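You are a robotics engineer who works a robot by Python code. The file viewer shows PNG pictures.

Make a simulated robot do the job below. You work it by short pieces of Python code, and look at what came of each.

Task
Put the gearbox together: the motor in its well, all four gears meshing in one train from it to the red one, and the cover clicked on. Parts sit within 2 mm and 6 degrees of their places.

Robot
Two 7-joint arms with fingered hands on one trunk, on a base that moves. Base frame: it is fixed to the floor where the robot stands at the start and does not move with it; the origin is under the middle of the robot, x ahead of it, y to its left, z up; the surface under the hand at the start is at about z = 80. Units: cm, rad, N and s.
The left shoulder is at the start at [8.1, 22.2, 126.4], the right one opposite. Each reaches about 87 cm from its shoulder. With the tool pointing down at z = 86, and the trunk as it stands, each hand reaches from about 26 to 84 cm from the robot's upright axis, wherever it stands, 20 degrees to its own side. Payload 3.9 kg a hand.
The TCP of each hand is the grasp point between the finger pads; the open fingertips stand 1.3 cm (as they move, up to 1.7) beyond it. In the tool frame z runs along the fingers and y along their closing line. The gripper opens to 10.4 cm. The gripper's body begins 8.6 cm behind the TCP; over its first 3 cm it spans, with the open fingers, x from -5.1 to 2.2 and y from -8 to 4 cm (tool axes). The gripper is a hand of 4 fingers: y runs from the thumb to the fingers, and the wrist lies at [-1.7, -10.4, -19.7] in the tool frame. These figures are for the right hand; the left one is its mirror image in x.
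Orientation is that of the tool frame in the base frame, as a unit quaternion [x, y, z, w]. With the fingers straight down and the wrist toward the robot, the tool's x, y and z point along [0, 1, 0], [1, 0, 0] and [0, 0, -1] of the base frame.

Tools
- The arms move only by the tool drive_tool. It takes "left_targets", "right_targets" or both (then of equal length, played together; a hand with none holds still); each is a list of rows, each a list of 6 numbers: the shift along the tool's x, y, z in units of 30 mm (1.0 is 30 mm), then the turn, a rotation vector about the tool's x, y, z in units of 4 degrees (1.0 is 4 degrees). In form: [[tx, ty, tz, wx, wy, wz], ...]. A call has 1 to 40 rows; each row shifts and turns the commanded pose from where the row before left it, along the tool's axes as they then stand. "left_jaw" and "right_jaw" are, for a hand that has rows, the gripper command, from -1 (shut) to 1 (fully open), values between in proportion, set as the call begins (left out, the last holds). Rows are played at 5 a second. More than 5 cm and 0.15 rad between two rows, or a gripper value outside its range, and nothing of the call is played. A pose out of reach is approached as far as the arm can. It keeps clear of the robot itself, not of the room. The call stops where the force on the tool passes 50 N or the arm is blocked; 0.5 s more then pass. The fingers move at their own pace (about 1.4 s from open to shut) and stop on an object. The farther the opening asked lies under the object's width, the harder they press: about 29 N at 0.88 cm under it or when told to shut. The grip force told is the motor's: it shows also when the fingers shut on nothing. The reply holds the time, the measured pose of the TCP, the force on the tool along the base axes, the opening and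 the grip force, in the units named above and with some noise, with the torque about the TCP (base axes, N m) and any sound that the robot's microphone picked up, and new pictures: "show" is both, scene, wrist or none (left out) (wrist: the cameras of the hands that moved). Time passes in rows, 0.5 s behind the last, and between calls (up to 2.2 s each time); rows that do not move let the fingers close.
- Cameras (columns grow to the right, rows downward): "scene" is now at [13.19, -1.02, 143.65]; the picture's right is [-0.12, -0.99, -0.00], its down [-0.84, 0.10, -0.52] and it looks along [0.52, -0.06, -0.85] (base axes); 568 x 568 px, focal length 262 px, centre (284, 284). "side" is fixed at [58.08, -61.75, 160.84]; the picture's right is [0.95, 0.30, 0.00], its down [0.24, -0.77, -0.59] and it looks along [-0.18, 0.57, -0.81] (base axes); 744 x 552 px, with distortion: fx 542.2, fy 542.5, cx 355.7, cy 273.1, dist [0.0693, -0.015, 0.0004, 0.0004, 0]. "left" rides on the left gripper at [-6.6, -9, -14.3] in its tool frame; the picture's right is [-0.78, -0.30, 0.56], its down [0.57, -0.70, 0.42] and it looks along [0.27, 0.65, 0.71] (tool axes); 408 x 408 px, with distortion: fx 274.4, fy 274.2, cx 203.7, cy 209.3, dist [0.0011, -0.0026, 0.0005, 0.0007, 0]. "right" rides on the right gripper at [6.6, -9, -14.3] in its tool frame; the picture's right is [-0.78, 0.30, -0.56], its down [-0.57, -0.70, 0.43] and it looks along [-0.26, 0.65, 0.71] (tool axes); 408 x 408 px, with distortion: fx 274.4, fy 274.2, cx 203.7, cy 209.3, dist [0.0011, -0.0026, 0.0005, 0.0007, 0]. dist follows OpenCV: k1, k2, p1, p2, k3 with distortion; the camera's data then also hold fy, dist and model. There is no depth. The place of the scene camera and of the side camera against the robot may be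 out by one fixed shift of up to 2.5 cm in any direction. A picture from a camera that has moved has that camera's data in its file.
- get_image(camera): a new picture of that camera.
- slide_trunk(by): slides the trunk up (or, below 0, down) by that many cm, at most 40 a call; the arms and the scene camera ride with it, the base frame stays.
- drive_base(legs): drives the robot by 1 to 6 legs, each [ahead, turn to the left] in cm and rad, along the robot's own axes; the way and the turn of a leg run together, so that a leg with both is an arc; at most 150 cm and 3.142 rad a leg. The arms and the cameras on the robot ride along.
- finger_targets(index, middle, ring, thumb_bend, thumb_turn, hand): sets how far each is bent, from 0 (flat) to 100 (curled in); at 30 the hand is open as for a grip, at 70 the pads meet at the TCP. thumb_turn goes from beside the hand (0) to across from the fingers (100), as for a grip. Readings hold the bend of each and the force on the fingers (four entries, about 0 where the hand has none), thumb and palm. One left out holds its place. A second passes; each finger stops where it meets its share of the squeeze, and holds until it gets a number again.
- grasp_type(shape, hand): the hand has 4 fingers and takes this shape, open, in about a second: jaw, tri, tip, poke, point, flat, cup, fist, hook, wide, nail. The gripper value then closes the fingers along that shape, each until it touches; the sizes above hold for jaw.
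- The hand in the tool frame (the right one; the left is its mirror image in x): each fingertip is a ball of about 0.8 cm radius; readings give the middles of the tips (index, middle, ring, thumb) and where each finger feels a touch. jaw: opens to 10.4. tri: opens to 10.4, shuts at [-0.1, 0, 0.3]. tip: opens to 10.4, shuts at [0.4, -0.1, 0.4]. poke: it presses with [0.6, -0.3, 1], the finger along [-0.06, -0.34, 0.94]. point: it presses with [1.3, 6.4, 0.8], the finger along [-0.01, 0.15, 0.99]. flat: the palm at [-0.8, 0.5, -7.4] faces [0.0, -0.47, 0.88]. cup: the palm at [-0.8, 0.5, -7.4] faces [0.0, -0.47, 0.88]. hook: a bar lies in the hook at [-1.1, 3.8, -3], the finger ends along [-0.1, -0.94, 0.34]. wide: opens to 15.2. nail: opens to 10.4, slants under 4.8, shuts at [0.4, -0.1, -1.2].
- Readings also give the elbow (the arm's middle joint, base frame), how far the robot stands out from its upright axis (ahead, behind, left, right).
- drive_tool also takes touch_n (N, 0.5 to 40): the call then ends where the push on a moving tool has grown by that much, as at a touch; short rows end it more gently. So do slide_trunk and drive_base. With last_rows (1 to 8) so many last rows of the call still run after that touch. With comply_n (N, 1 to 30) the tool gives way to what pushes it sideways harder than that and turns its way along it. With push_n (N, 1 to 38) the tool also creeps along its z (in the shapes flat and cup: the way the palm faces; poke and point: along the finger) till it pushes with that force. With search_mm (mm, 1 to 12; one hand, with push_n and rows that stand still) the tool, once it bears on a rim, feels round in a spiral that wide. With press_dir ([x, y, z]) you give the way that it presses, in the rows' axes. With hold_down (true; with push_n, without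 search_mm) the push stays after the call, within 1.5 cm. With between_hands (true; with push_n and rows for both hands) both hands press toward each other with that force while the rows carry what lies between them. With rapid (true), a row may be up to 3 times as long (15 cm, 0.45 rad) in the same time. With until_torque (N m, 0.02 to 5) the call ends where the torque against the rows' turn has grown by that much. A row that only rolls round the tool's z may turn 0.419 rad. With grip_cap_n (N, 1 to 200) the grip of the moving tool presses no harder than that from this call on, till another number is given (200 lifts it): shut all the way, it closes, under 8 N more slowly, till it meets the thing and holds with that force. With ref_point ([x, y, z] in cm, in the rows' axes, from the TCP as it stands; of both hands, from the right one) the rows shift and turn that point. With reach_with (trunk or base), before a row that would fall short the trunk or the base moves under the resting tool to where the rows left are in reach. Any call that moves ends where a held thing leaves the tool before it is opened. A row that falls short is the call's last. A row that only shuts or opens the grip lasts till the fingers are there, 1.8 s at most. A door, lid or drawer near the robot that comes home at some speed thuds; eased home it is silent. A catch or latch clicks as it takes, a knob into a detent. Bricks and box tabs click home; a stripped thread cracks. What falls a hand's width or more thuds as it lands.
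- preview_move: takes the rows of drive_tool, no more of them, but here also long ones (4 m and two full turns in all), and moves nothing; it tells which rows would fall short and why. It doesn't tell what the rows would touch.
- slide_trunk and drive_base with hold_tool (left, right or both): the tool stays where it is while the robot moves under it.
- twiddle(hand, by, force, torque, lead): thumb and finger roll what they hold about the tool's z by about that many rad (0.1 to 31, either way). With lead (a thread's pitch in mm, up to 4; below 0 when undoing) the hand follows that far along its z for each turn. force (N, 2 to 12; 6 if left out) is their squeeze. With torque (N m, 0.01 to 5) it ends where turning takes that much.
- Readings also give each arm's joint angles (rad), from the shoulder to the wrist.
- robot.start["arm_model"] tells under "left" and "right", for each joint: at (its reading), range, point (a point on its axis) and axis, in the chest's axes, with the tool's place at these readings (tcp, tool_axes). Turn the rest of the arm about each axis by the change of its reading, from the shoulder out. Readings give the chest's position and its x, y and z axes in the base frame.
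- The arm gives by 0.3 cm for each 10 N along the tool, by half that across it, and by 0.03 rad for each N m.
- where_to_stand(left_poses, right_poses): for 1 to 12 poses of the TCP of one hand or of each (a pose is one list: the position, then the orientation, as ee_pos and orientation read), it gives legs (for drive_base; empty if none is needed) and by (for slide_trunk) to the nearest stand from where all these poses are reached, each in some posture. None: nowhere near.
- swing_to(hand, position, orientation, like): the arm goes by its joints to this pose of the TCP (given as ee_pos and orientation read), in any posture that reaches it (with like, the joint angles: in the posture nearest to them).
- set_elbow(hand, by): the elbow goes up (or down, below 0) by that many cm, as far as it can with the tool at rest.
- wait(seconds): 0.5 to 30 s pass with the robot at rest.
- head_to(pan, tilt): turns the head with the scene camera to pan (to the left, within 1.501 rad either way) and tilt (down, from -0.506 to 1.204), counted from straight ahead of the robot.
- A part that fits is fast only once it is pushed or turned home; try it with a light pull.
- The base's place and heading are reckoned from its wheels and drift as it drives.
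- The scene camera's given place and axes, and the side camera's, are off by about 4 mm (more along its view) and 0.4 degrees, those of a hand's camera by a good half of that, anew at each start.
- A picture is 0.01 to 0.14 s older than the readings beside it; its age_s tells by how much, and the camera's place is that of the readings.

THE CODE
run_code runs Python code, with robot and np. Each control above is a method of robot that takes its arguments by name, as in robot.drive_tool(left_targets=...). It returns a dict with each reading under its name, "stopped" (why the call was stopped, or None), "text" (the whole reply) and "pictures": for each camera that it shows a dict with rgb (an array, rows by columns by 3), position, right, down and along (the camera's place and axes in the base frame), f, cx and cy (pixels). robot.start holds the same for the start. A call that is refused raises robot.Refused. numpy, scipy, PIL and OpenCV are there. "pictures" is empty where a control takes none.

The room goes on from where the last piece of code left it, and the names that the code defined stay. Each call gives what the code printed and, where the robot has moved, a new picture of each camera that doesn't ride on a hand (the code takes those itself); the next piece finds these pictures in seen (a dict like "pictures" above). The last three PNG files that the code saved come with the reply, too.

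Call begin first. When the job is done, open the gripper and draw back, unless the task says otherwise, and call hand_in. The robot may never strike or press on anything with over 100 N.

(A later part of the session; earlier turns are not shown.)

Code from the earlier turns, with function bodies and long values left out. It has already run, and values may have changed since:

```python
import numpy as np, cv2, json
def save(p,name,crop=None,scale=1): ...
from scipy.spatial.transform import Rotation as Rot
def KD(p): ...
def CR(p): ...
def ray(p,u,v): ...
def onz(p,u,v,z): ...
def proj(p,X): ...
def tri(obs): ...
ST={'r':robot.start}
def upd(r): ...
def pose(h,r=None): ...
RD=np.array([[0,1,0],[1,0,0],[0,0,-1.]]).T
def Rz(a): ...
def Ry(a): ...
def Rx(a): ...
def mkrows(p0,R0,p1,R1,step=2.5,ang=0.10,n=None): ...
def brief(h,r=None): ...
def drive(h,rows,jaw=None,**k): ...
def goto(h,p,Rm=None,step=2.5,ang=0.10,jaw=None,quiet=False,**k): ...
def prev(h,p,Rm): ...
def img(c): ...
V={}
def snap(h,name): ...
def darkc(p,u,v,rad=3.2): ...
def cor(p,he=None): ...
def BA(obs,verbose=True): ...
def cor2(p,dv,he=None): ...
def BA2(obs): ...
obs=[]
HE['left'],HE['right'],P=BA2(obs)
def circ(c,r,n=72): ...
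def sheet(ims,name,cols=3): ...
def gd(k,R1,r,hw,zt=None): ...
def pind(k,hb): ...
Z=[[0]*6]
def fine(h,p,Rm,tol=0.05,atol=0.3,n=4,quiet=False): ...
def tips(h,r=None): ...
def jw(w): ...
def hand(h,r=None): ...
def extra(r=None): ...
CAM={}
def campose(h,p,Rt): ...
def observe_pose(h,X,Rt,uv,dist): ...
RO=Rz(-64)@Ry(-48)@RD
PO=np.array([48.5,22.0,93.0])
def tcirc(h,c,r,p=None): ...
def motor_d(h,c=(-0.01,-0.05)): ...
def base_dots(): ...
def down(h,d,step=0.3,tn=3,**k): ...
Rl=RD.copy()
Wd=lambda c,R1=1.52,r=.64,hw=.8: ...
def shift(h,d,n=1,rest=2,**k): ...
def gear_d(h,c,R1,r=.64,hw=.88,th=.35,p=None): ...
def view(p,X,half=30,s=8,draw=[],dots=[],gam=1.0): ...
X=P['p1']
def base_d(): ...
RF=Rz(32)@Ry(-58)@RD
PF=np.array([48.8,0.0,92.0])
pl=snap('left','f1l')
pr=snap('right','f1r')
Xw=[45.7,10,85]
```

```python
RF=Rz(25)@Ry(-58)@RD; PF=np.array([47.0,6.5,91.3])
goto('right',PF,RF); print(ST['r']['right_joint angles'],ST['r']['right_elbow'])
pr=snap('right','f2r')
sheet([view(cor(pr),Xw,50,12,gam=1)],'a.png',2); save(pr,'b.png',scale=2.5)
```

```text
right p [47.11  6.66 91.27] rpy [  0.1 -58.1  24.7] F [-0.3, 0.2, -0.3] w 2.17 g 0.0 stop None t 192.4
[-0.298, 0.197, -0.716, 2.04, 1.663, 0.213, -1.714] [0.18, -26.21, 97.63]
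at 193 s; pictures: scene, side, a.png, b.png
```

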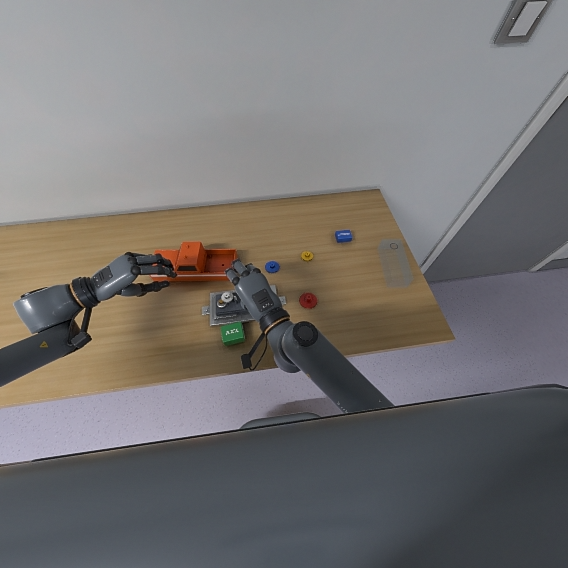

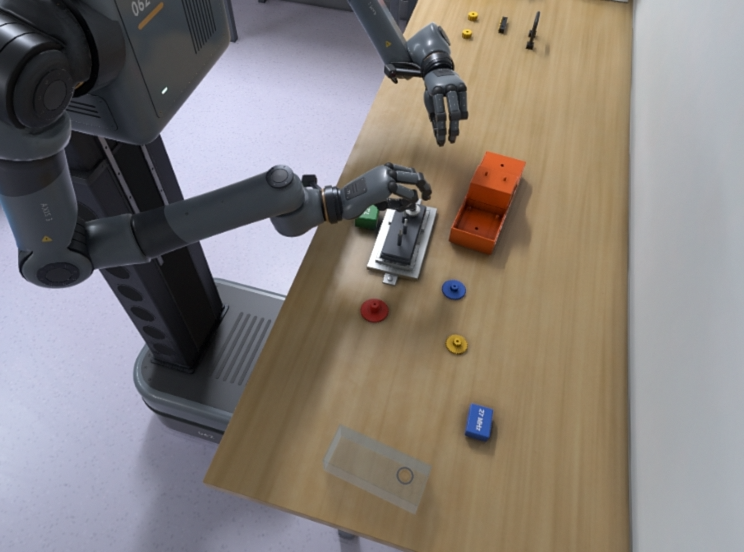

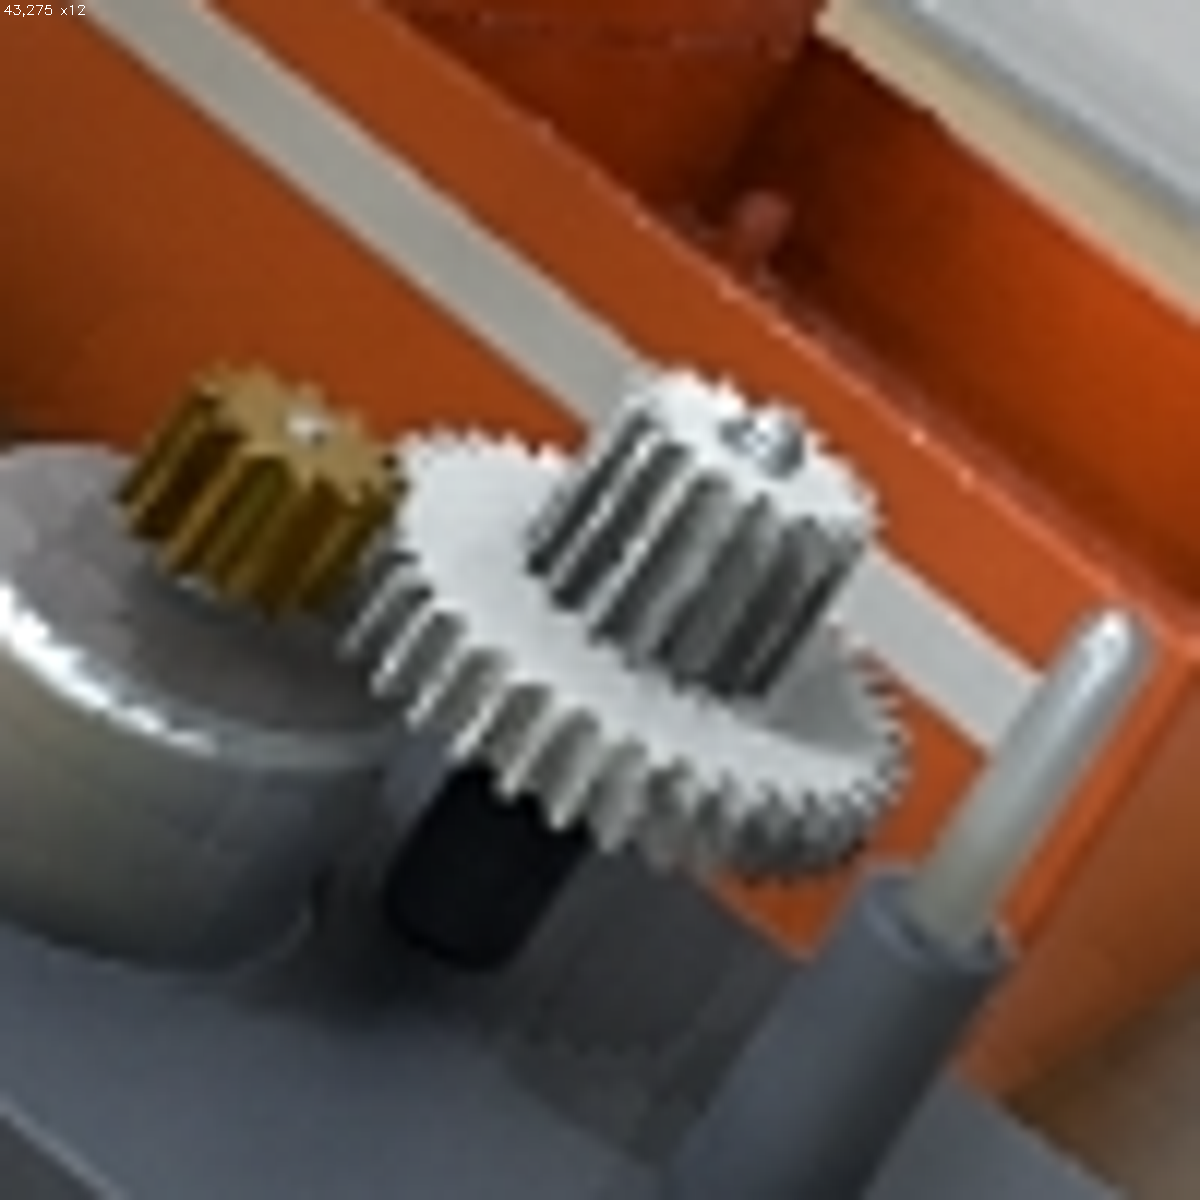

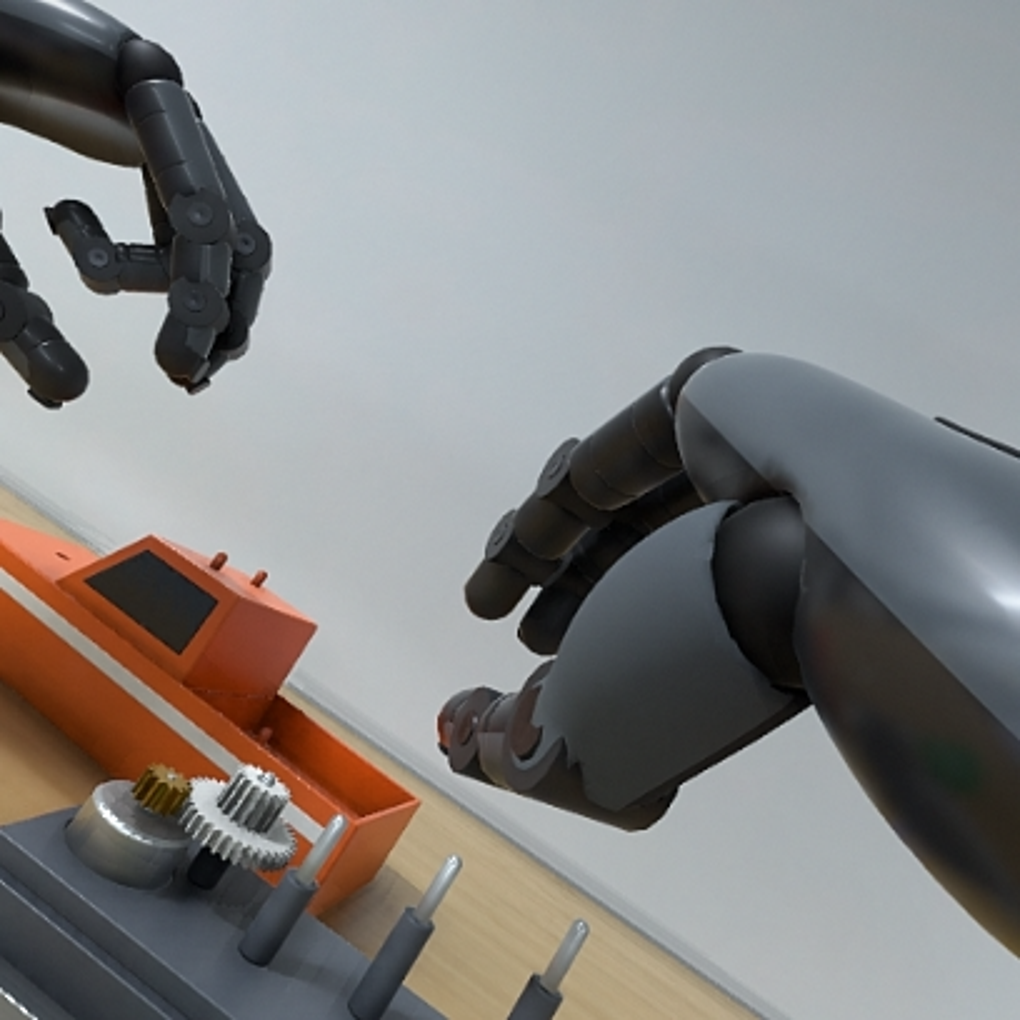

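```python
def zon(p,u,v,xy):
    o,d=ray(p,u,v); t=np.dot(np.array(xy[:2])-o[:2],d[:2])/np.dot(d[:2],d[:2]); q=o+t*d; return q[2],q[:2]-np.array(xy[:2])
c=cor(V['f2r']); f=lambda x,y:(43+x/12,275+y/12)
for n,xy,k in [('p2 boss',(950,918),'p2'),('p2 tip',(1130,612),'p2'),('p1 tip',(778,412),'p1'),('hub top',(762,445),'p1'),('wheel top',(650,622),'p1'),('p1 foot',(470,915),'p1'),('shaft',(310,428),'well')]:
    print(n,zon(c,*f(*xy),P[k]))
Rm=Rz(20)@RD
goto('right',[50,-3,95],Rz(25)@Ry(-30)@RD); goto('right',[58,-13,92],Rm); print(ST['r']['right_joint angles'],ST['r']['right_elbow'])
```

```text
p2 boss (np.float64(85.01442792280793), array([ 0.005, -0.037]))
p2 tip (np.float64(86.52073915337486), array([-0.005,  0.036]))
p1 tip (np.float64(85.99726945216648), array([-0.012,  0.047]))
hub top (np.float64(85.82688365916783), array([-0.005,  0.021]))
wheel top (np.float64(84.85965360150738), array([ 0.003, -0.012]))
p1 foot (np.float64(83.3117652799824), array([ 0.021, -0.086]))
shaft (np.float64(85.07468642970557), array([-0.01 ,  0.027]))
right p [49.14 -0.79 94.18] rpy [  0.3 -36.5  24.8] F [0.4, 1.5, 0.1] w 2.14 g 0.1 stop None t 195.3
right p [49.2  -1.12 93.95] rpy [  0.1 -35.8  24.7] F [-0.5, -0.5, -0.8] w 2.14 g 0.0 stop None t 196.1
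[0.719, 1.012, -1.22, 2.26, 2.847, 0.937, -1.653] [24.79, -43.51, 115.34]
at 196 s; pictures: scene, side
```

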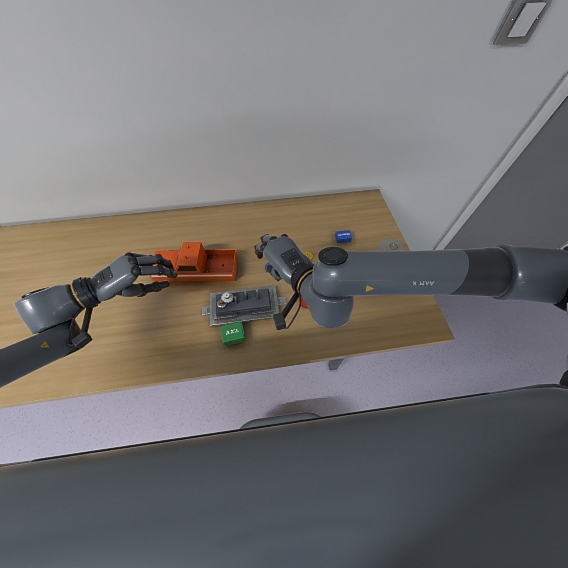

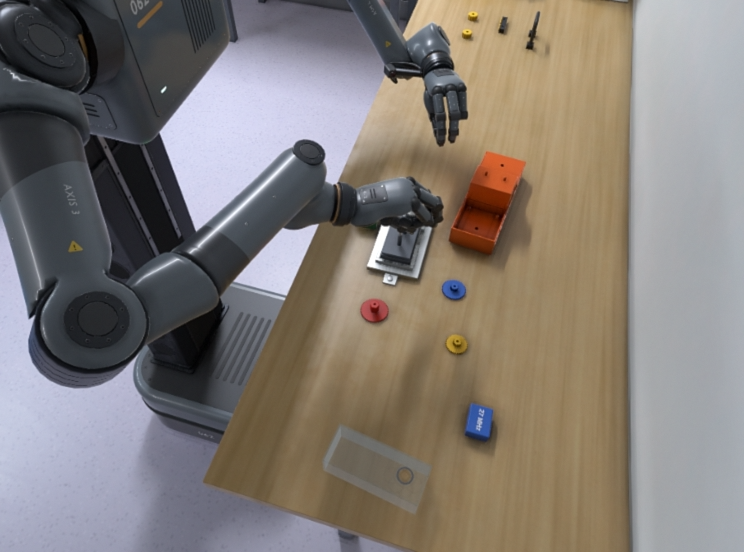

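```python
print(ST['r']['text'][-600:])
p0,R0=pose('right'); goto('right',[52,-10,103],R0)
def swing(h,p,Rt,like):
    try:
        r=upd(robot.swing_to(hand=h,position=[float(x) for x in p],orientation=[float(x) for x in Rot.from_matrix(Rt).as_quat()],like=like)); brief(h); print(r[h+'_joint angles'],r[h+'_elbow'])
    except robot.Refused as e: print('refused',e)
swing('right',[56,-14,101],Rm,[0.32,0.93,-0.6,2.1,0.6,-1.13,0.57])
```

```text
]]
right_joint angles: [0.719, 1.012, -1.22, 2.26, 2.847, 0.937, -1.653]
right_elbow: [24.79, -43.51, 115.34]
right hand out of reach, approached as far as the arm can: row 1 (row 1: joint 5 at its end (1 is at the shoulder); short by 1.8 cm and 0.07 rad)
right joints allow a turn about the tool's z of: [2.094, -3.491]
trunk travel left (down, up): [-71.3, 22.7]
robot x, y, heading: [-0.06, 0.14, -0.001]
stands out: [53.1, 23.5, 56.0, 49.7]
chest position: [-0.06, -0.08, 126.14]
chest axes: [[1.0, 0.0001, 0.0006], [-0.0001, 1.0, 0.0004], [-0.0006, -0.0004, 1.0]]
head pan, tilt: [-0.124, 1.018]
right p [49.74 -2.15 95.14] rpy [  0.1 -35.9  24.9] F [0.3, -1.5, 0.7] w 2.14 g 0.1 stop None t 197.6
right p [ 55.95 -14.1  100.95] rpy [ 0.1  0.1 20. ] F [0.1, -0.5, -0.1] w 2.14 g 0.0 stop None t 201.0
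[0.494, 0.864, -0.593, 2.136, 0.672, -1.335, 0.639] [22.11, -41.82, 110.55]
at 201 s; pictures: scene, side
```

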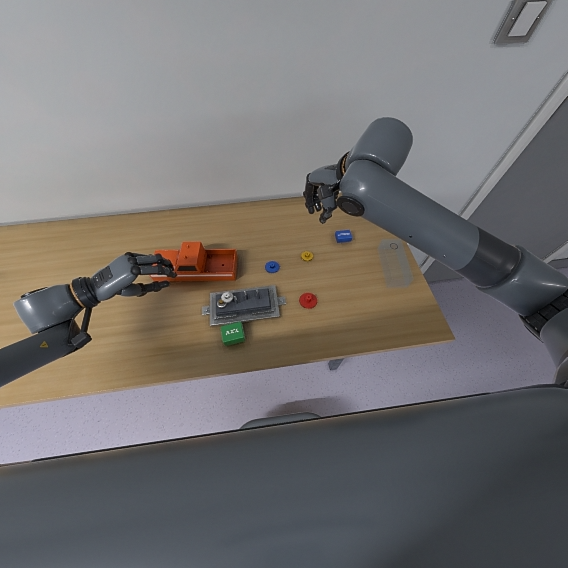

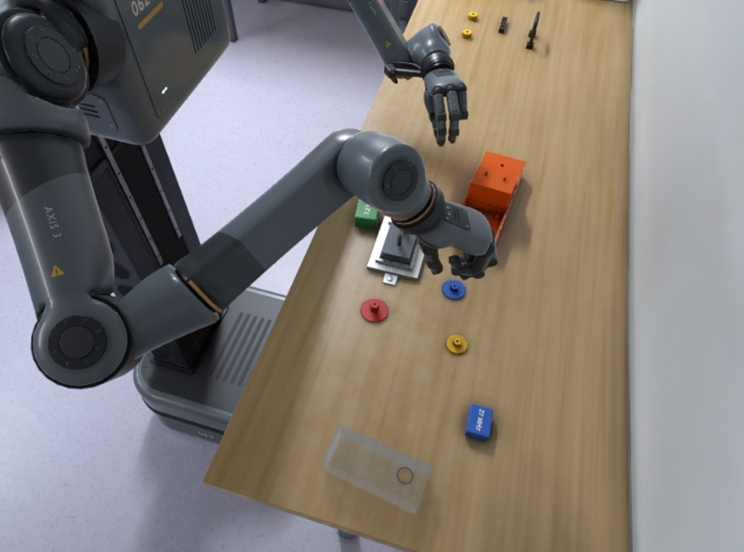

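```python
def drive(h,rows,jaw=None,**k):
    a={h+'_targets':rows}
    if jaw is not None: a[h+'_jaw']=jaw
    r=upd(robot.drive_tool(**a,**k))
    for l in r['text'].split('\n'):
        if 'out of reach' in l or 'sound' in l or 'heard' in l: print('  !!',l)
    return r
Rm=Rz(5)@RD
def hover(k,Rm,z=84.2,off=(-0.05,0.15),w=1.9):
    t=np.array([P[k][0],P[k][1],0])-Rm@np.array([off[0],off[1],0])
    goto('right',t+[0,0,z+3],Rm,jaw=jw(w)); goto('right',t+[0,0,z+0.6],Rm,step=1.2); fine('right',t+[0,0,z],Rm,tol=0.12,atol=0.6,n=2)
    pr=snap('right','h'); c=cor(pr); u,v=proj(c,P[k]); u2,v2=darkc(c,u,v,4); Xh=onz(c,u2,v2,P[k][2]); print('pred',u,v,'found',u2,v2,'X',Xh,'P',P[k]); hand('right')
    return c,Xh
P['Y'][2]=81.35;P['B'][2]=81.35
c,Xh=hover('Y',Rm)
sheet([view(c,Xh,45,8,Wd(Xh,1.92,.64,.9),[tips('right'),Xh])],'a.png')
```

```text
right p [ 59.78 -13.07  87.1 ] rpy [-0.1 -0.1  5.3] F [0.1, 0.4, 0.7] w 1.83 g 0.1 stop None t 202.6
right p [ 59.94 -13.48  84.89] rpy [-0.1 -0.1  4.8] F [0.5, 0.3, -0.2] w 1.83 g 0.1 stop None t 203.5
right p [ 59.86 -13.5   84.19] rpy [-0.1 -0.1  4.8] F [0.2, 0.1, -0.4] w 1.83 g 0.1 stop None t 204.1
pred 179.78069492402153 270.5596399115939 found 178.65224922349776 274.638386438578 X [ 59.681 -13.555  81.35 ] P [ 59.995 -13.489  81.35 ]
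  tips [[0.76, 1.72, 0.37], [-1.08, 1.68, 0.38], [-3.05, -0.65, -5.36], [-0.02, -1.87, 0.3]] ff [0.0, 0.1, 0.0, 0.0, 0.0, 0.0] w 1.83 g 0.1 meanF [0.04, 0.04, -0.24] T [0.01, 0.0, -0.02]
at 205 s; pictures: scene, side, a.png
```

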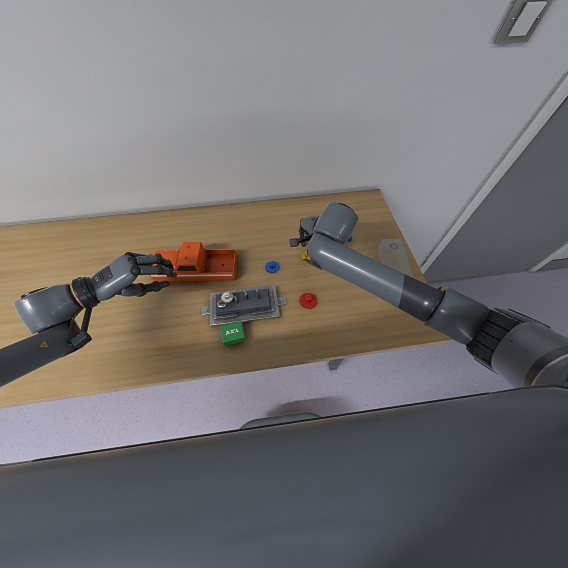

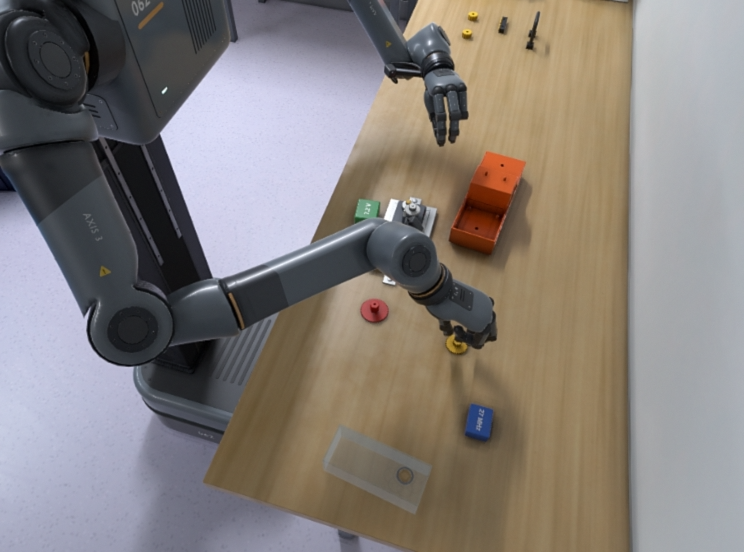

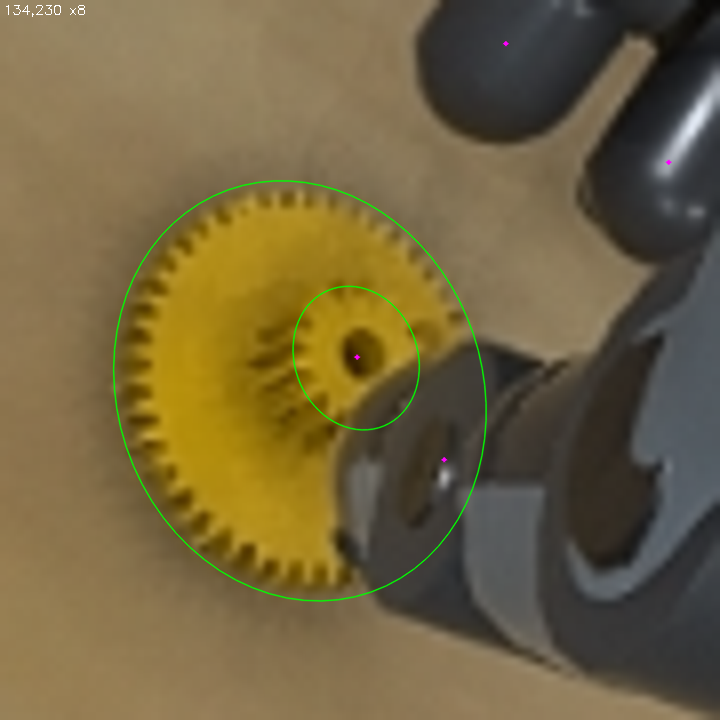

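```python
p0,R0=pose('right')
r=drive('right',mkrows(p0,R0,[59.72,-13.5,82.3],Rm,0.4),touch_n=2); brief('right')
p0,R0=pose('right')
r=drive('right',mkrows(p0,R0,[59.72,-13.5,81.3],Rm,0.08),touch_n=1.5); brief('right'); hand('right'); extra()
pr=snap('right','h'); brief('right'); hand('right'); extra()
sheet([view(cor(pr),Xh,45,8,[],[tips('right')])],'a.png')
```

```text
right p [ 59.62 -13.66  82.28] rpy [-0.1  0.4  5.3] F [-0.7, 0.1, -0.5] w 1.83 g 0.1 stop None t 206.3
right p [ 59.77 -13.55  81.63] rpy [ 0.4 -0.1  5.1] F [-0.8, -0.2, -0.1] w 1.88 g 0.1 stop stopped in row 10 (right hand): the force on the tool changed by as much as was asked; the commanded pose now lies on the row's line, as far along as the tool got t 208.9
  tips [[0.76, 1.72, 0.37], [-1.08, 1.68, 0.38], [-3.05, -0.65, -5.36], [-0.02, -1.87, 0.3]] ff [0.0, 0.4, 0.0, 0.0, 0.0, 0.0] w 1.88 g 0.1 meanF None T [0.01, 0.0, 0.0]
  > right_touch: [-, [-0.74, 1.49, 1.28], -, -]
  > stopped in row 10 (right hand): the force on the tool changed by as much as was asked; the commanded pose now lies on the row's line, as far along as the tool got
right p [ 59.78 -13.56  81.63] rpy [ 0.4 -0.1  5.1] F [0.5, 0.2, 0.3] w 1.88 g 0.0 stop None t 209.6
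  tips [[0.76, 1.72, 0.37], [-1.08, 1.68, 0.38], [-3.05, -0.65, -5.36], [-0.02, -1.87, 0.3]] ff [0.0, 0.3, 0.0, 0.1, 0.0, 0.1] w 1.88 g 0.0 meanF [0.06, 0.24, 0.26] T [0.02, 0.02, -0.01]
at 210 s; pictures: scene, side, a.png
```

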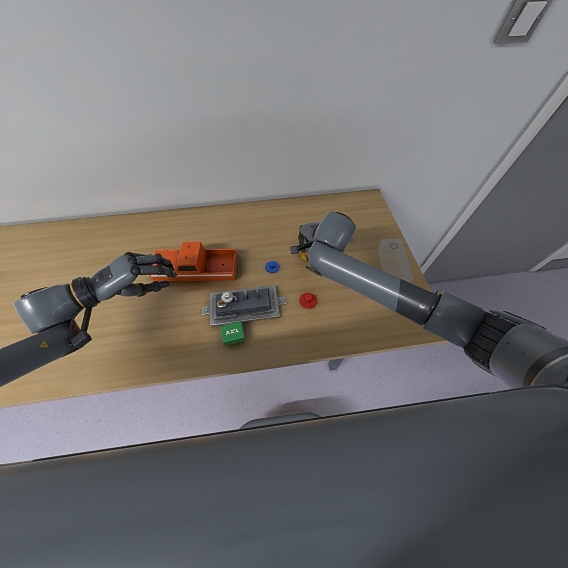

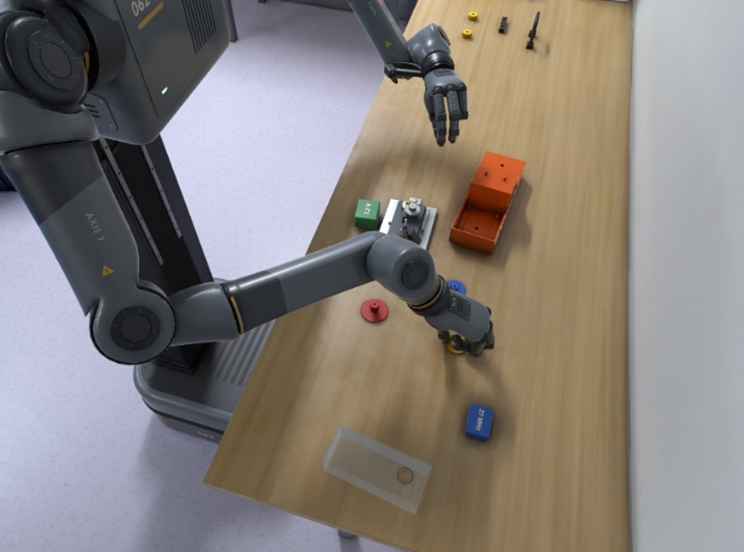

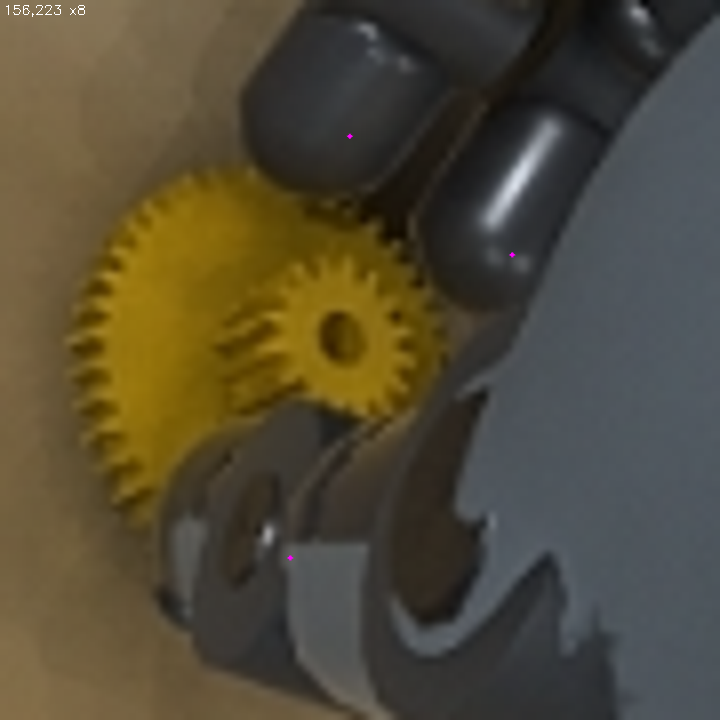

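```python
for n,p in V.items():
    C_=CR(p); U,_,Vt=np.linalg.svd(C_); C_=U@Vt
    Rc=p['tR'].T@C_.T; ref=CAM[p['hand']][1]
    print(n,p['hand'][0],(p['tR'].T@(p['position']-p['tp'])).round(2),(Rot.from_matrix(Rc@ref.T).as_rotvec()*1000).round(1),p['age_s'])
for i in range(3): print(img('right')['position'],img('right')['along'])
```

```text
a1 l [ -6.55  -8.99 -14.35] [-1.2 -1.3 -0.4] 0.033
a2 l [ -6.42  -8.81 -14.29] [-0.  -5.1  2.6] 0.035
a3 l [ -6.33  -9.1  -14.41] [-1.4 -3.2  5. ] 0.021
a4 l [ -6.74  -8.78 -14.38] [-0.  -1.   2.6] 0.041
a5 l [ -6.41  -8.91 -14.44] [-3.9 -2.3  3.1] 0.045
a6 l [ -6.53  -8.82 -14.46] [-0.7 -1.8  1.9] 0.032
b1 r [  6.98  -9.19 -14.31] [-1.  -2.5  0.5] 0.023
b2 r [  6.56  -9.01 -14.23] [2.2 0.4 0.4] 0.022
b3 r [  6.62  -9.19 -14.29] [ 0.5 -3.9  1.9] 0.041
b4 r [  6.6   -9.09 -14.11] [-1.  -2.7  1.4] 0.045
b5 r [  6.62  -8.94 -14.25] [-1.5  1.4  3.6] 0.014
b6 r [  6.68  -9.06 -14.31] [-2.9 -0.9  1.5] 0.016
t r [  6.66  -9.1  -14.13] [-3.3 -1.6  1.8] 0.036
m0 r [  6.62  -8.99 -14.25] [ 1.3 -1.9  2.4] 0.045
t1 r [  6.76  -9.14 -14.19] [1.7 0.3 0. ] 0.044
t2 l [ -6.44  -8.97 -14.4 ] [ 1.6 -2.2  5.3] 0.044
m1 r [  6.82  -9.08 -14.16] [-1.9 -2.   0.4] 0.027
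m2 l [ -6.43  -8.97 -14.41] [ 1.6 -2.4  5.1] 0.015
m3 l [ -6.43  -8.97 -14.41] [ 1.6 -2.3  5.2] 0.044
w0 l [ -6.61  -8.81 -14.48] [ 1.8 -3.8  4.1] 0.024
o0 r [  6.82  -9.01 -14.11] [-1.7 -1.   0.1] 0.038
w1 l [ -6.44  -8.88 -14.44] [ 0.5 -2.9  2.5] 0.029
o1 r [  6.82  -9.01 -14.11] [-1.7 -1.   0.1] 0.043
w2 l [ -6.68  -8.88 -14.42] [ 1.3 -4.   3.8] 0.021
o2 r [  6.82  -9.01 -14.11] [-1.7 -1.   0.2] 0.035
w3 l [ -6.7   -8.87 -14.42] [ 2.3 -2.8  3.7] 0.024
o3 r [  6.82  -9.03 -14.11] [-1.7 -1.1  0. ] 0.038
w4 l [ -6.46  -8.87 -14.53] [-0.5 -3.6  1.3] 0.044
o4 r [  6.82  -9.01 -14.11] [-1.6 -1.   0.1] 0.024
w5 l [ -6.42  -8.83 -14.56] [-2.5 -4.   2.5] 0.018
o5 r [  6.75  -9.02 -14.26] [-1.7 -1.   0.1] 0.032
w6 l [ -6.37  -8.81 -14.64] [-3.1 -4.5  2. ] 0.039
o6 r [  6.75  -9.02 -14.26] [-1.7 -1.   0.2] 0.02
w7 l [ -6.31  -9.05 -14.39] [ 0.3 -4.8  2.5] 0.027
o7 r [  6.76  -9.03 -14.25] [-1.8 -1.   0.2] 0.041
w8 l [ -6.5   -8.93 -14.6 ] [-3.  -2.7  2.5] 0.035
o8 r [  6.75  -9.03 -14.27] [-1.7 -1.   0.1] 0.015
f1l l [ -6.46  -8.87 -14.38] [ 0.3 -2.   2.3] 0.027
f1r r [  6.78  -9.2  -14.4 ] [-0.6 -2.6  3.1] 0.041
f2r r [  6.77  -9.18 -14.36] [-0.3 -0.4  0.9] 0.043
h r [  6.77  -9.15 -14.11] [-4.5 -2.3  0. ] 0.043
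[50.05 -7.73 95.77] [ 0.673 -0.201 -0.711]
[50.05 -7.73 95.77] [ 0.673 -0.201 -0.711]
[50.05 -7.73 95.77] [ 0.673 -0.201 -0.711]
at 210 s; pictures: none, as the robot has not moved
```

```python
NOM={}
for h in('left','right'):
    ps=[p for p in V.values() if p['hand']==h]
    pos=np.mean([p['tR'].T@(p['position']-p['tp']) for p in ps],0)
    Rc=Rot.from_matrix([p['tR'].T@CR(p).T for p in ps]).mean().as_matrix(); NOM[h]=(pos,Rc)
print(NOM)
def fromtcp(p):
    q=dict(p); q['position']=p['tp']+p['tR']@NOM[p['hand']][0]; q['right'],q['down'],q['along']=(p['tR']@NOM[p['hand']][1]).T; return q
Vraw=V
V={k:fromtcp(p) for k,p in Vraw.items()}
hl,hr,Pb=BA(obs)
V=Vraw
```

```text
{'left': (array([ -6.485,  -8.901, -14.441]), array([[-0.776,  0.572,  0.265],
       [-0.296, -0.701,  0.648],
       [ 0.557,  0.425,  0.714]])), 'right': (array([  6.743,  -9.069, -14.213]), array([[-0.775, -0.573, -0.265],
       [ 0.296, -0.701,  0.649],
       [-0.558,  0.425,  0.713]]))}
he [ 0.145  0.09   0.04   0.005 -0.002 -0.001  0.178  0.205  0.331  0.002  0.007 -0.004] 
sd [0.072 0.079 0.06  0.002 0.002 0.001 0.082 0.075 0.066 0.002 0.003 0.001]
B [57.174 -2.697 80.943] [0.051 0.035 0.086]
FL [49.962 14.955 81.025] [0.102 0.11  0.235]
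FR [50.774 -2.956 80.108] [0.242 0.152 0.409]
M [ 52.165 -23.2    83.511] [0.076 0.063 0.167]
NL [40.675 15.02  80.518] [0.075 0.107 0.298]
NR [40.935 -2.933 80.747] [0.084 0.106 0.313]
Rr [ 44.77  -11.21   81.997] [0.047 0.046 0.131]
T1 [58.378 11.396 81.7  ] [0.054 0.043 0.094]
T2 [60.236 27.818 83.782] [0.114 0.057 0.119]
W [46.959 27.827 81.195] [0.055 0.056 0.122]
Y [ 59.825 -13.631  80.883] [0.053 0.041 0.085]
p1 [45.994  9.731 85.84 ] [0.049 0.038 0.094]
p2 [44.968  7.562 86.317] [0.043 0.039 0.091]
p3 [45.829  4.987 86.753] [0.043 0.042 0.091]
p4 [45.586  1.982 87.259] [0.043 0.049 0.081]
well [44.911 11.276 83.058] [0.082 0.05  0.156]
a1 mean [1.431 0.085] rms 1.1843412105502316
a2 mean [-0.674  0.287] rms 0.7706122281420743
a3 mean [-0.111 -0.226] rms 0.4029245065272783
a4 mean [ 0.537 -0.24 ] rms 0.571276668574957
a5 mean [-0.679  0.023] rms 0.5809065916221042
a6 mean [-0.056  0.07 ] rms 0.23025698036887962
b1 mean [-1.658  0.09 ] rms 1.314092660642275
b2 mean [ 0.034 -0.189] rms 0.40031974165410344
b3 mean [0.743 0.875] rms 0.8832168946400331
b4 mean [ 0.187 -0.258] rms 0.38219663389040015
b5 mean [ 0.512 -0.102] rms 0.42076655414612263
b6 mean [-0.123 -0.477] rms 0.4323261471564379
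at 210 s; pictures: none, as the robot has not moved
```

```python
r=drive('right',Z*4,-1,grip_cap_n=5); hand('right'); extra(); brief('right')
upd(robot.wait(seconds=0.7)); hand('right'); extra()
r=down('right',-1.5,step=0.3,tn=None); hand('right'); extra()
pr=snap('right','y1'); brief('right'); hand('right'); extra()
def own(p): 
    q=fromtcp(p); return q
gy=[-0.03,0.35,0.37]
sheet([view(own(pr),pose('right')[0],45,8,gear_d('right',gy,1.88),[tips('right')],0.8),view(own(pr),pose('right')[0],45,8,gam=0.8)],'a.png')
```

```text
tips [[0.62, 0.76, 0.44], [-1.17, 0.58, 0.42], [-2.99, -0.65, -5.63], [-0.03, -1.21, 0.26]] ff [2.2, 2.3, 0.0, 0.0, 5.6, 0.1] w 0.34 g 4.5 meanF [-0.08, -0.04, 1.08] T [0.01, 0.03, 0.03]
  > right_touch: [[0.32, 0.48, 0.31], [-0.58, 0.25, 0.45], -, [0.16, -0.84, 0.55]]
right p [ 59.77 -13.57  81.68] rpy [ 0.4 -0.1  5.1] F [0.1, -0.4, 0.8] w 0.34 g 4.5 stop None t 211.1
  tips [[0.62, 0.76, 0.44], [-1.17, 0.58, 0.42], [-2.98, -0.58, -6.2], [-0.04, -1.27, 0.37]] ff [2.8, 2.7, 0.1, 0.1, 5.7, 0.0] w 0.24 g 5.2 meanF [0.2, -0.1, 1.67] T [0.03, 0.04, -0.01]
  > right_touch: [[0.31, 0.35, 0.34], [-0.64, 0.36, 0.34], -, [0.21, -0.83, 0.63]]
right p [ 59.72 -13.52  83.19] rpy [ 0.4 -0.1  5.1] F [-0.9, 0.4, 0.2] w 0.25 g 4.9 stop None t 213.1
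  tips [[0.62, 0.76, 0.44], [-1.12, 0.47, 0.41], [-3.1, -0.46, -6.36], [-0.04, -1.27, 0.37]] ff [2.4, 2.4, 0.0, 0.0, 3.9, 0.0] w 0.25 g 4.9 meanF None T [-0.01, 0.0, 0.02]
  > right_touch: [[0.28, 0.4, 0.44], [-0.58, 0.2, 0.34], -, [-0.02, -0.58, 0.43]]
right p [ 59.73 -13.53  83.18] rpy [ 0.4 -0.1  5.1] F [0.0, -0.4, 0.8] w 0.24 g 4.8 stop None t 213.8
  tips [[0.65, 0.47, 0.31], [-1.08, 0.3, 0.32], [-3.1, -0.46, -6.36], [-0.12, -0.81, 0.06]] ff [0.0, 0.1, 0.1, 0.1, 0.0, 0.0] w 0.24 g 4.8 meanF [-0.25, 0.0, 0.02] T [-0.01, -0.01, -0.03]
at 214 s; pictures: scene, side, a.png
```

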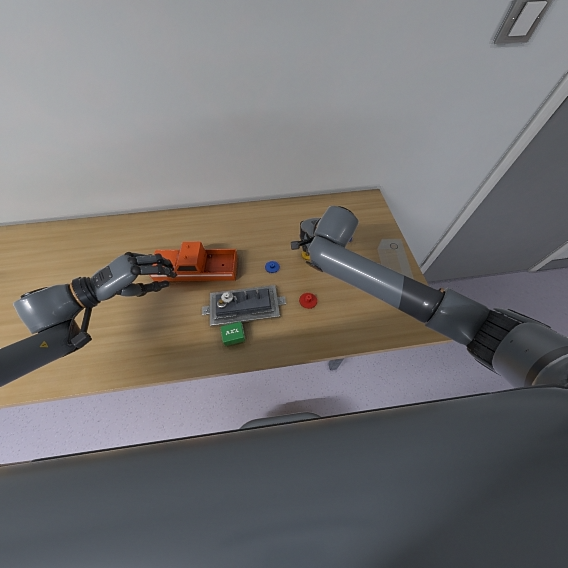

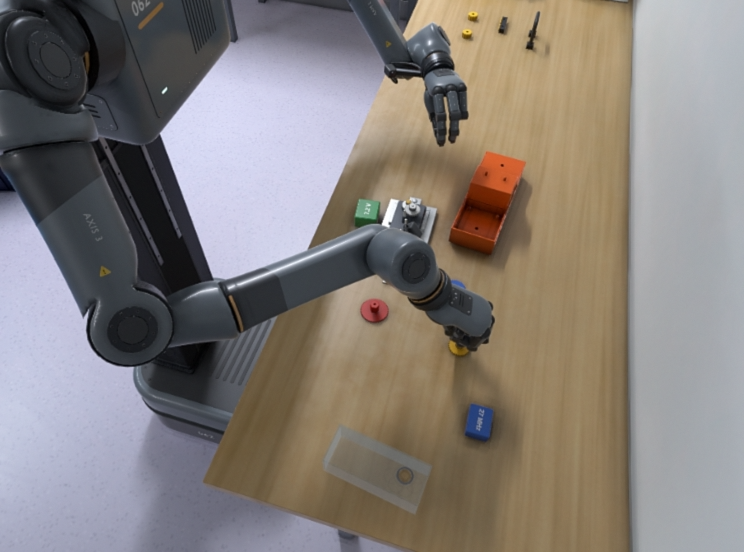

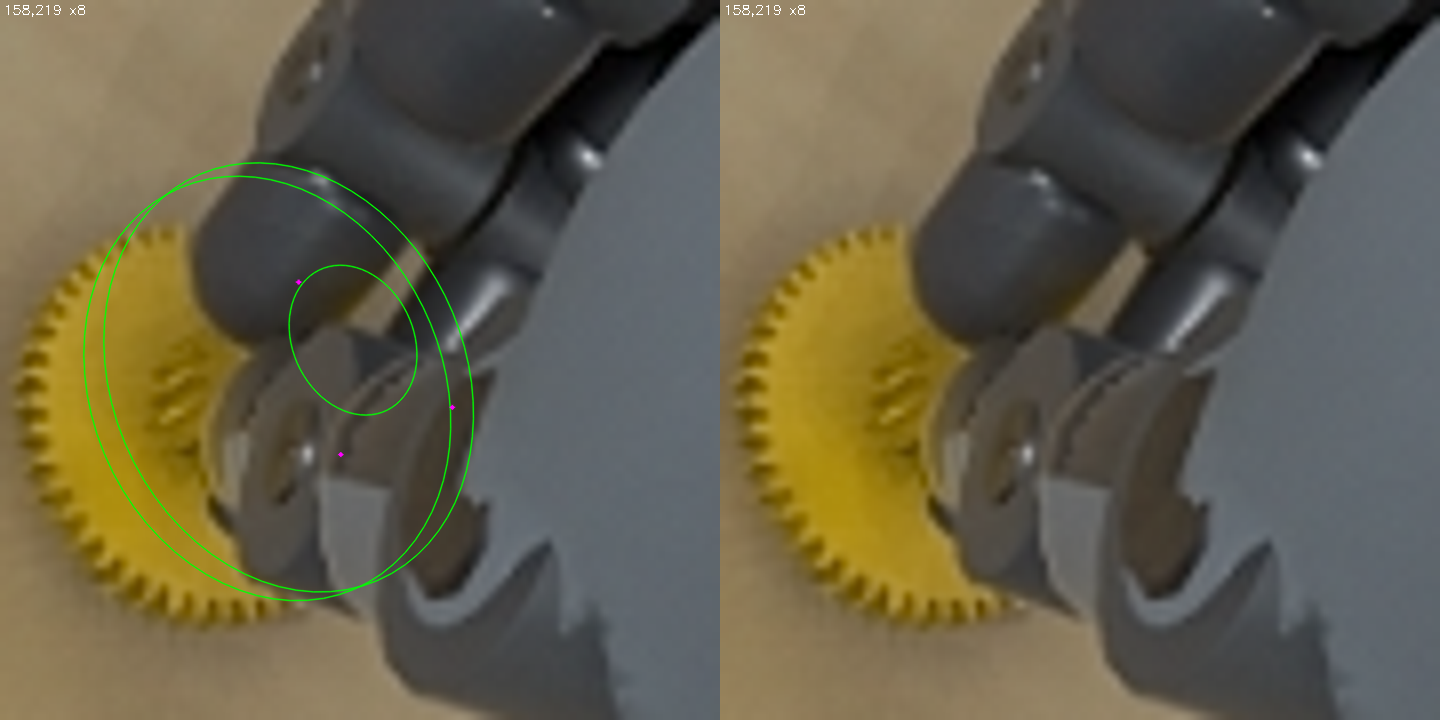

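```python
r=drive('right',Z*2,jw(2)); down('right',-8,step=2,tn=None)
Rv=Rz(30)@RD
goto('right',[50,0,93],Rv); goto('right',[44,9,90.5],Rv)
ims=[]
for sh,w in [('tri',0.7),('tip',1.1),('nail',1.1),('nail',3.6)]:
    upd(robot.grasp_type(shape=sh,hand='right')); drive('right',Z*4,jw(w)); hand('right')
    pl=snap('left','t2'); c=cor(pl)
    # rotate crop so that vertical is up
    Xc=tips('right')[[0,3]].mean(0); a=view(c,Xc,44,8,gam=0.7); d=proj(c,Xc+[0,0,1])-proj(c,Xc); ang=np.degrees(np.arctan2(d[0],-d[1]))
    ims.append(cv2.warpAffine(a,cv2.getRotationMatrix2D((352,352),ang,1),(704,704)))
sheet(ims,'a.png',2); print(np.linalg.norm(d)*8)
```

```text
right p [ 59.79 -13.49  91.26] rpy [ 0.4 -0.3  5.1] F [-1.3, -0.2, 0.0] w 1.9 g 0.0 stop None t 216.5
right p [50.11 -0.08 92.8 ] rpy [-0.3  0.3 29.9] F [-0.1, 0.0, 0.0] w 1.9 g 0.0 stop None t 218.5
right p [43.67  8.76 90.6 ] rpy [ 0.1  0.1 29.9] F [-0.7, 0.4, -0.4] w 1.9 g 0.1 stop None t 220.0
  tips [[0.81, 1.12, 0.38], [-1.08, 0.99, 0.4], [-2.97, -0.69, -5.43], [0.01, -1.23, 0.31]] ff [0.0, 0.0, 0.0, 0.1, 0.0, 0.0] w 0.66 g 0.0 meanF [0.01, -0.1, -0.05] T [0.03, -0.01, 0.04]
  tips [[0.76, 1.27, 0.4], [-1.11, -0.33, -4.61], [-2.97, -0.69, -5.43], [0.03, -1.48, 0.28]] ff [0.1, 0.1, 0.1, 0.0, 0.0, 0.0] w 1.13 g 0.0 meanF [0.05, 0.17, -0.02] T [0.03, 0.0, 0.0]
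  tips [[0.79, 1.14, -1.16], [-1.1, -0.4, -4.62], [-2.97, -0.69, -5.43], [0.07, -1.42, -1.28]] ff [0.0, 0.0, 0.0, 0.1, 0.1, 0.0] w 1.13 g 0.0 meanF [-0.03, -0.01, 0.02] T [-0.01, -0.01, 0.0]
  tips [[0.84, 2.48, -1.25], [-1.1, -0.4, -4.62], [-2.97, -0.69, -5.43], [-0.08, -2.69, -1.21]] ff [0.0, 0.1, 0.0, 0.0, 0.0, 0.0] w 3.55 g 0.0 meanF [0.12, -0.04, 0.03] T [0.0, 0.0, -0.01]
90.39193302055112
at 237 s; pictures: scene, side, a.png
```

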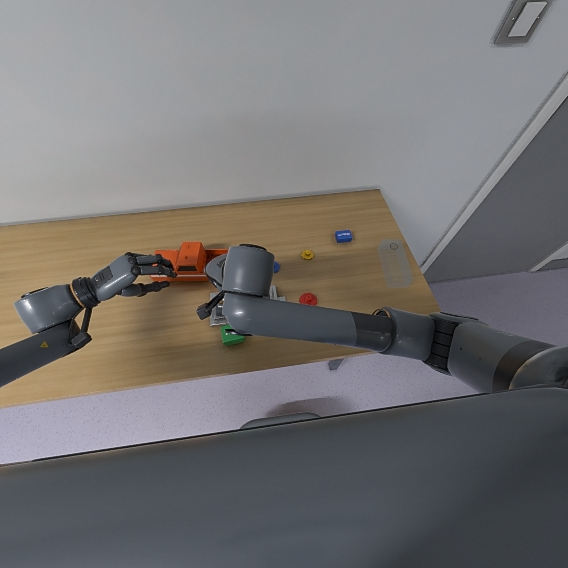

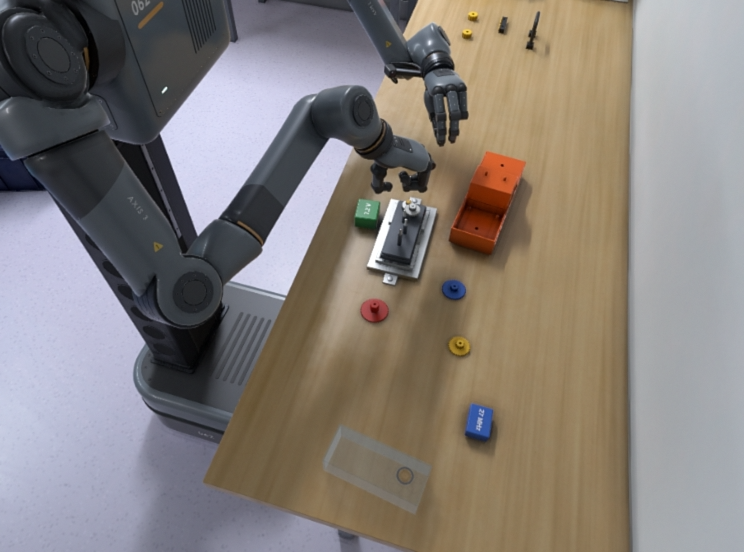

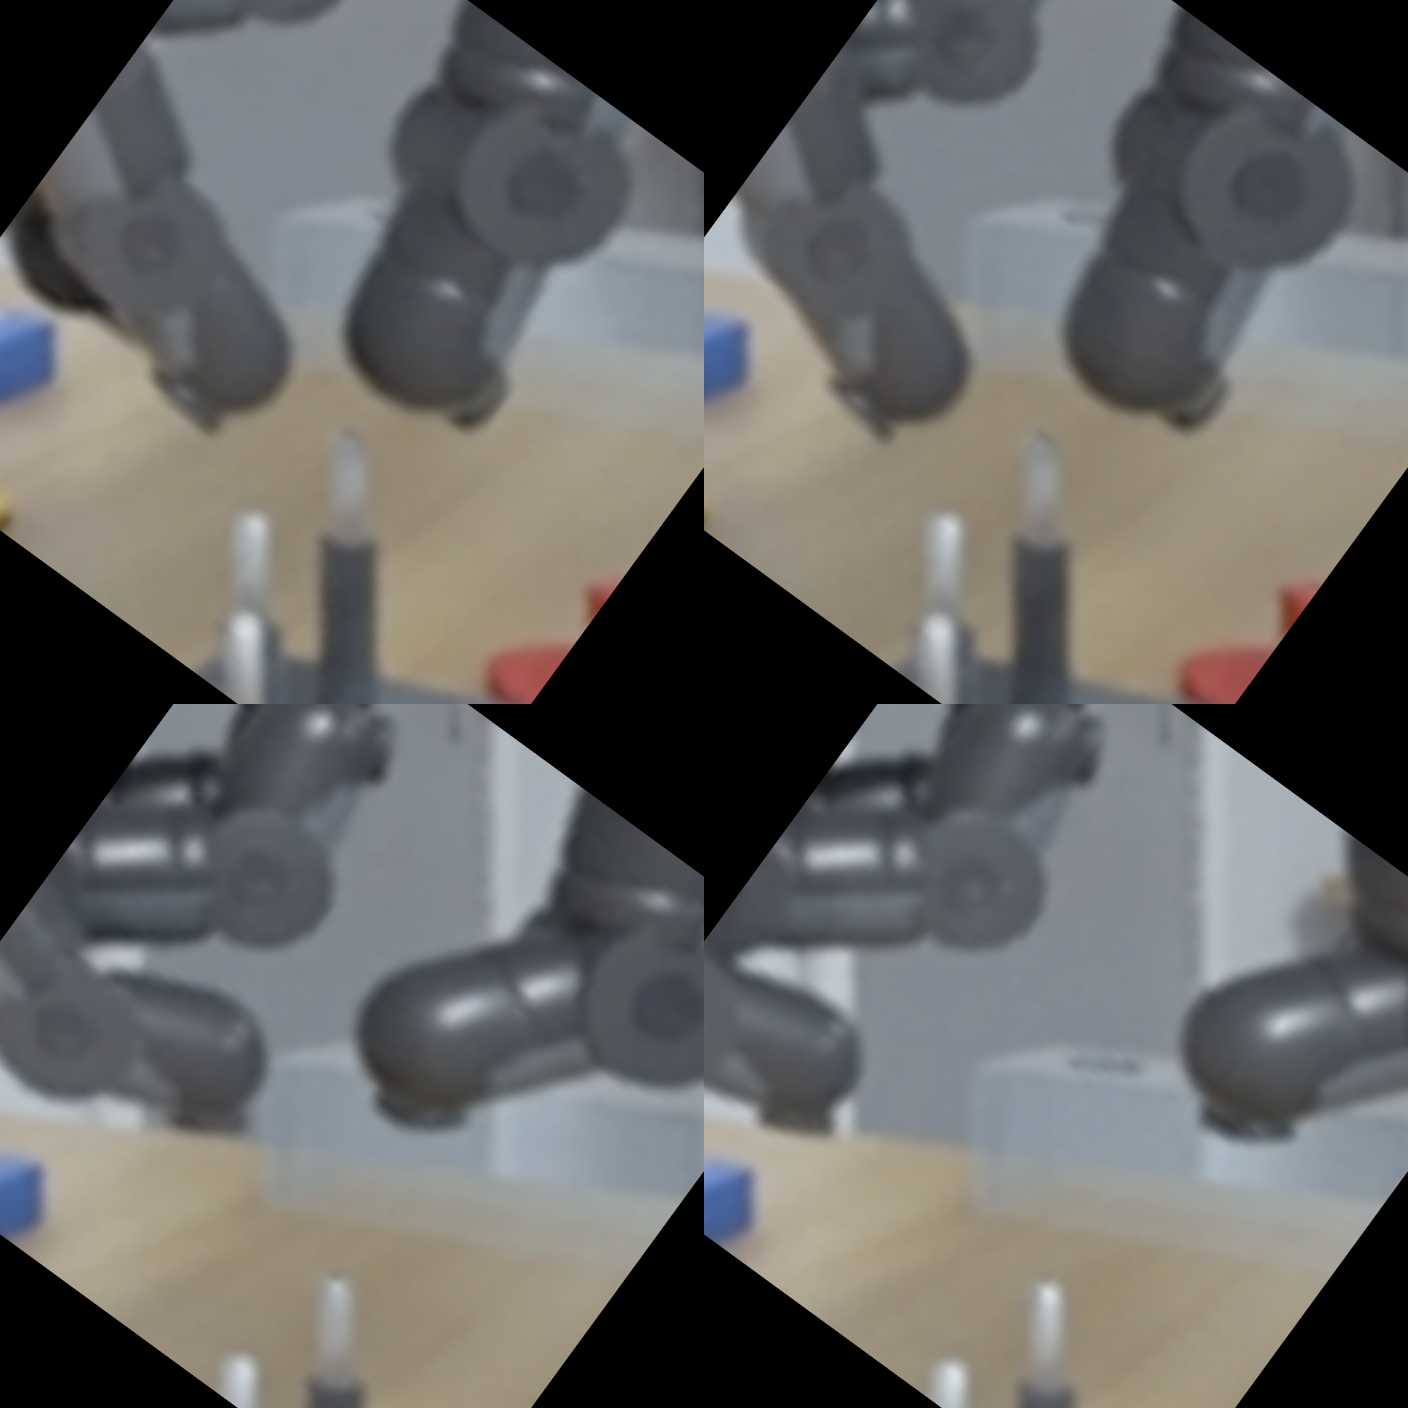

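```python
Rm=Rz(10)@RD
goto('right',[50,0,93],Rv,jaw=jw(4.8)); goto('right',[60,-14,90],Rm)
goto('right',[60,-14.3,83.5],Rm,step=1.5)
pr=snap('right','h'); hand('right'); brief('right')
c=own(pr); u,v=proj(c,[60.3,-13.7,81.35]); 
sheet([view(c,(u,v),60,7,[],[tips('right')])],'a.png')
```

```text
right p [50.18  0.35 93.13] rpy [ 0.3  0.  29.9] F [-0.1, 0.5, -0.2] w 4.79 g 0.1 stop None t 238.4
right p [ 59.99 -14.12  90.32] rpy [-0.2  0.1 10.3] F [-0.3, -0.9, -0.7] w 4.79 g 0.1 stop None t 240.5
right p [ 60.21 -14.2   83.17] rpy [ 0.1 -0.2 10. ] F [-0.1, -0.3, 0.4] w 4.79 g 0.1 stop None t 241.9
  tips [[1.0, 3.1, -1.18], [-1.1, -0.4, -4.62], [-2.97, -0.69, -5.43], [0.0, -3.17, -1.28]] ff [0.0, 0.1, 0.0, 0.1, 0.1, 0.0] w 4.79 g 0.0 meanF [0.33, -0.13, 0.09] T [0.04, 0.01, -0.01]
right p [ 60.18 -14.18  83.21] rpy [ 0.1 -0.3 10. ] F [-0.5, -0.5, 0.9] w 4.79 g 0.0 stop None t 242.6
at 243 s; pictures: scene, side, a.png
```

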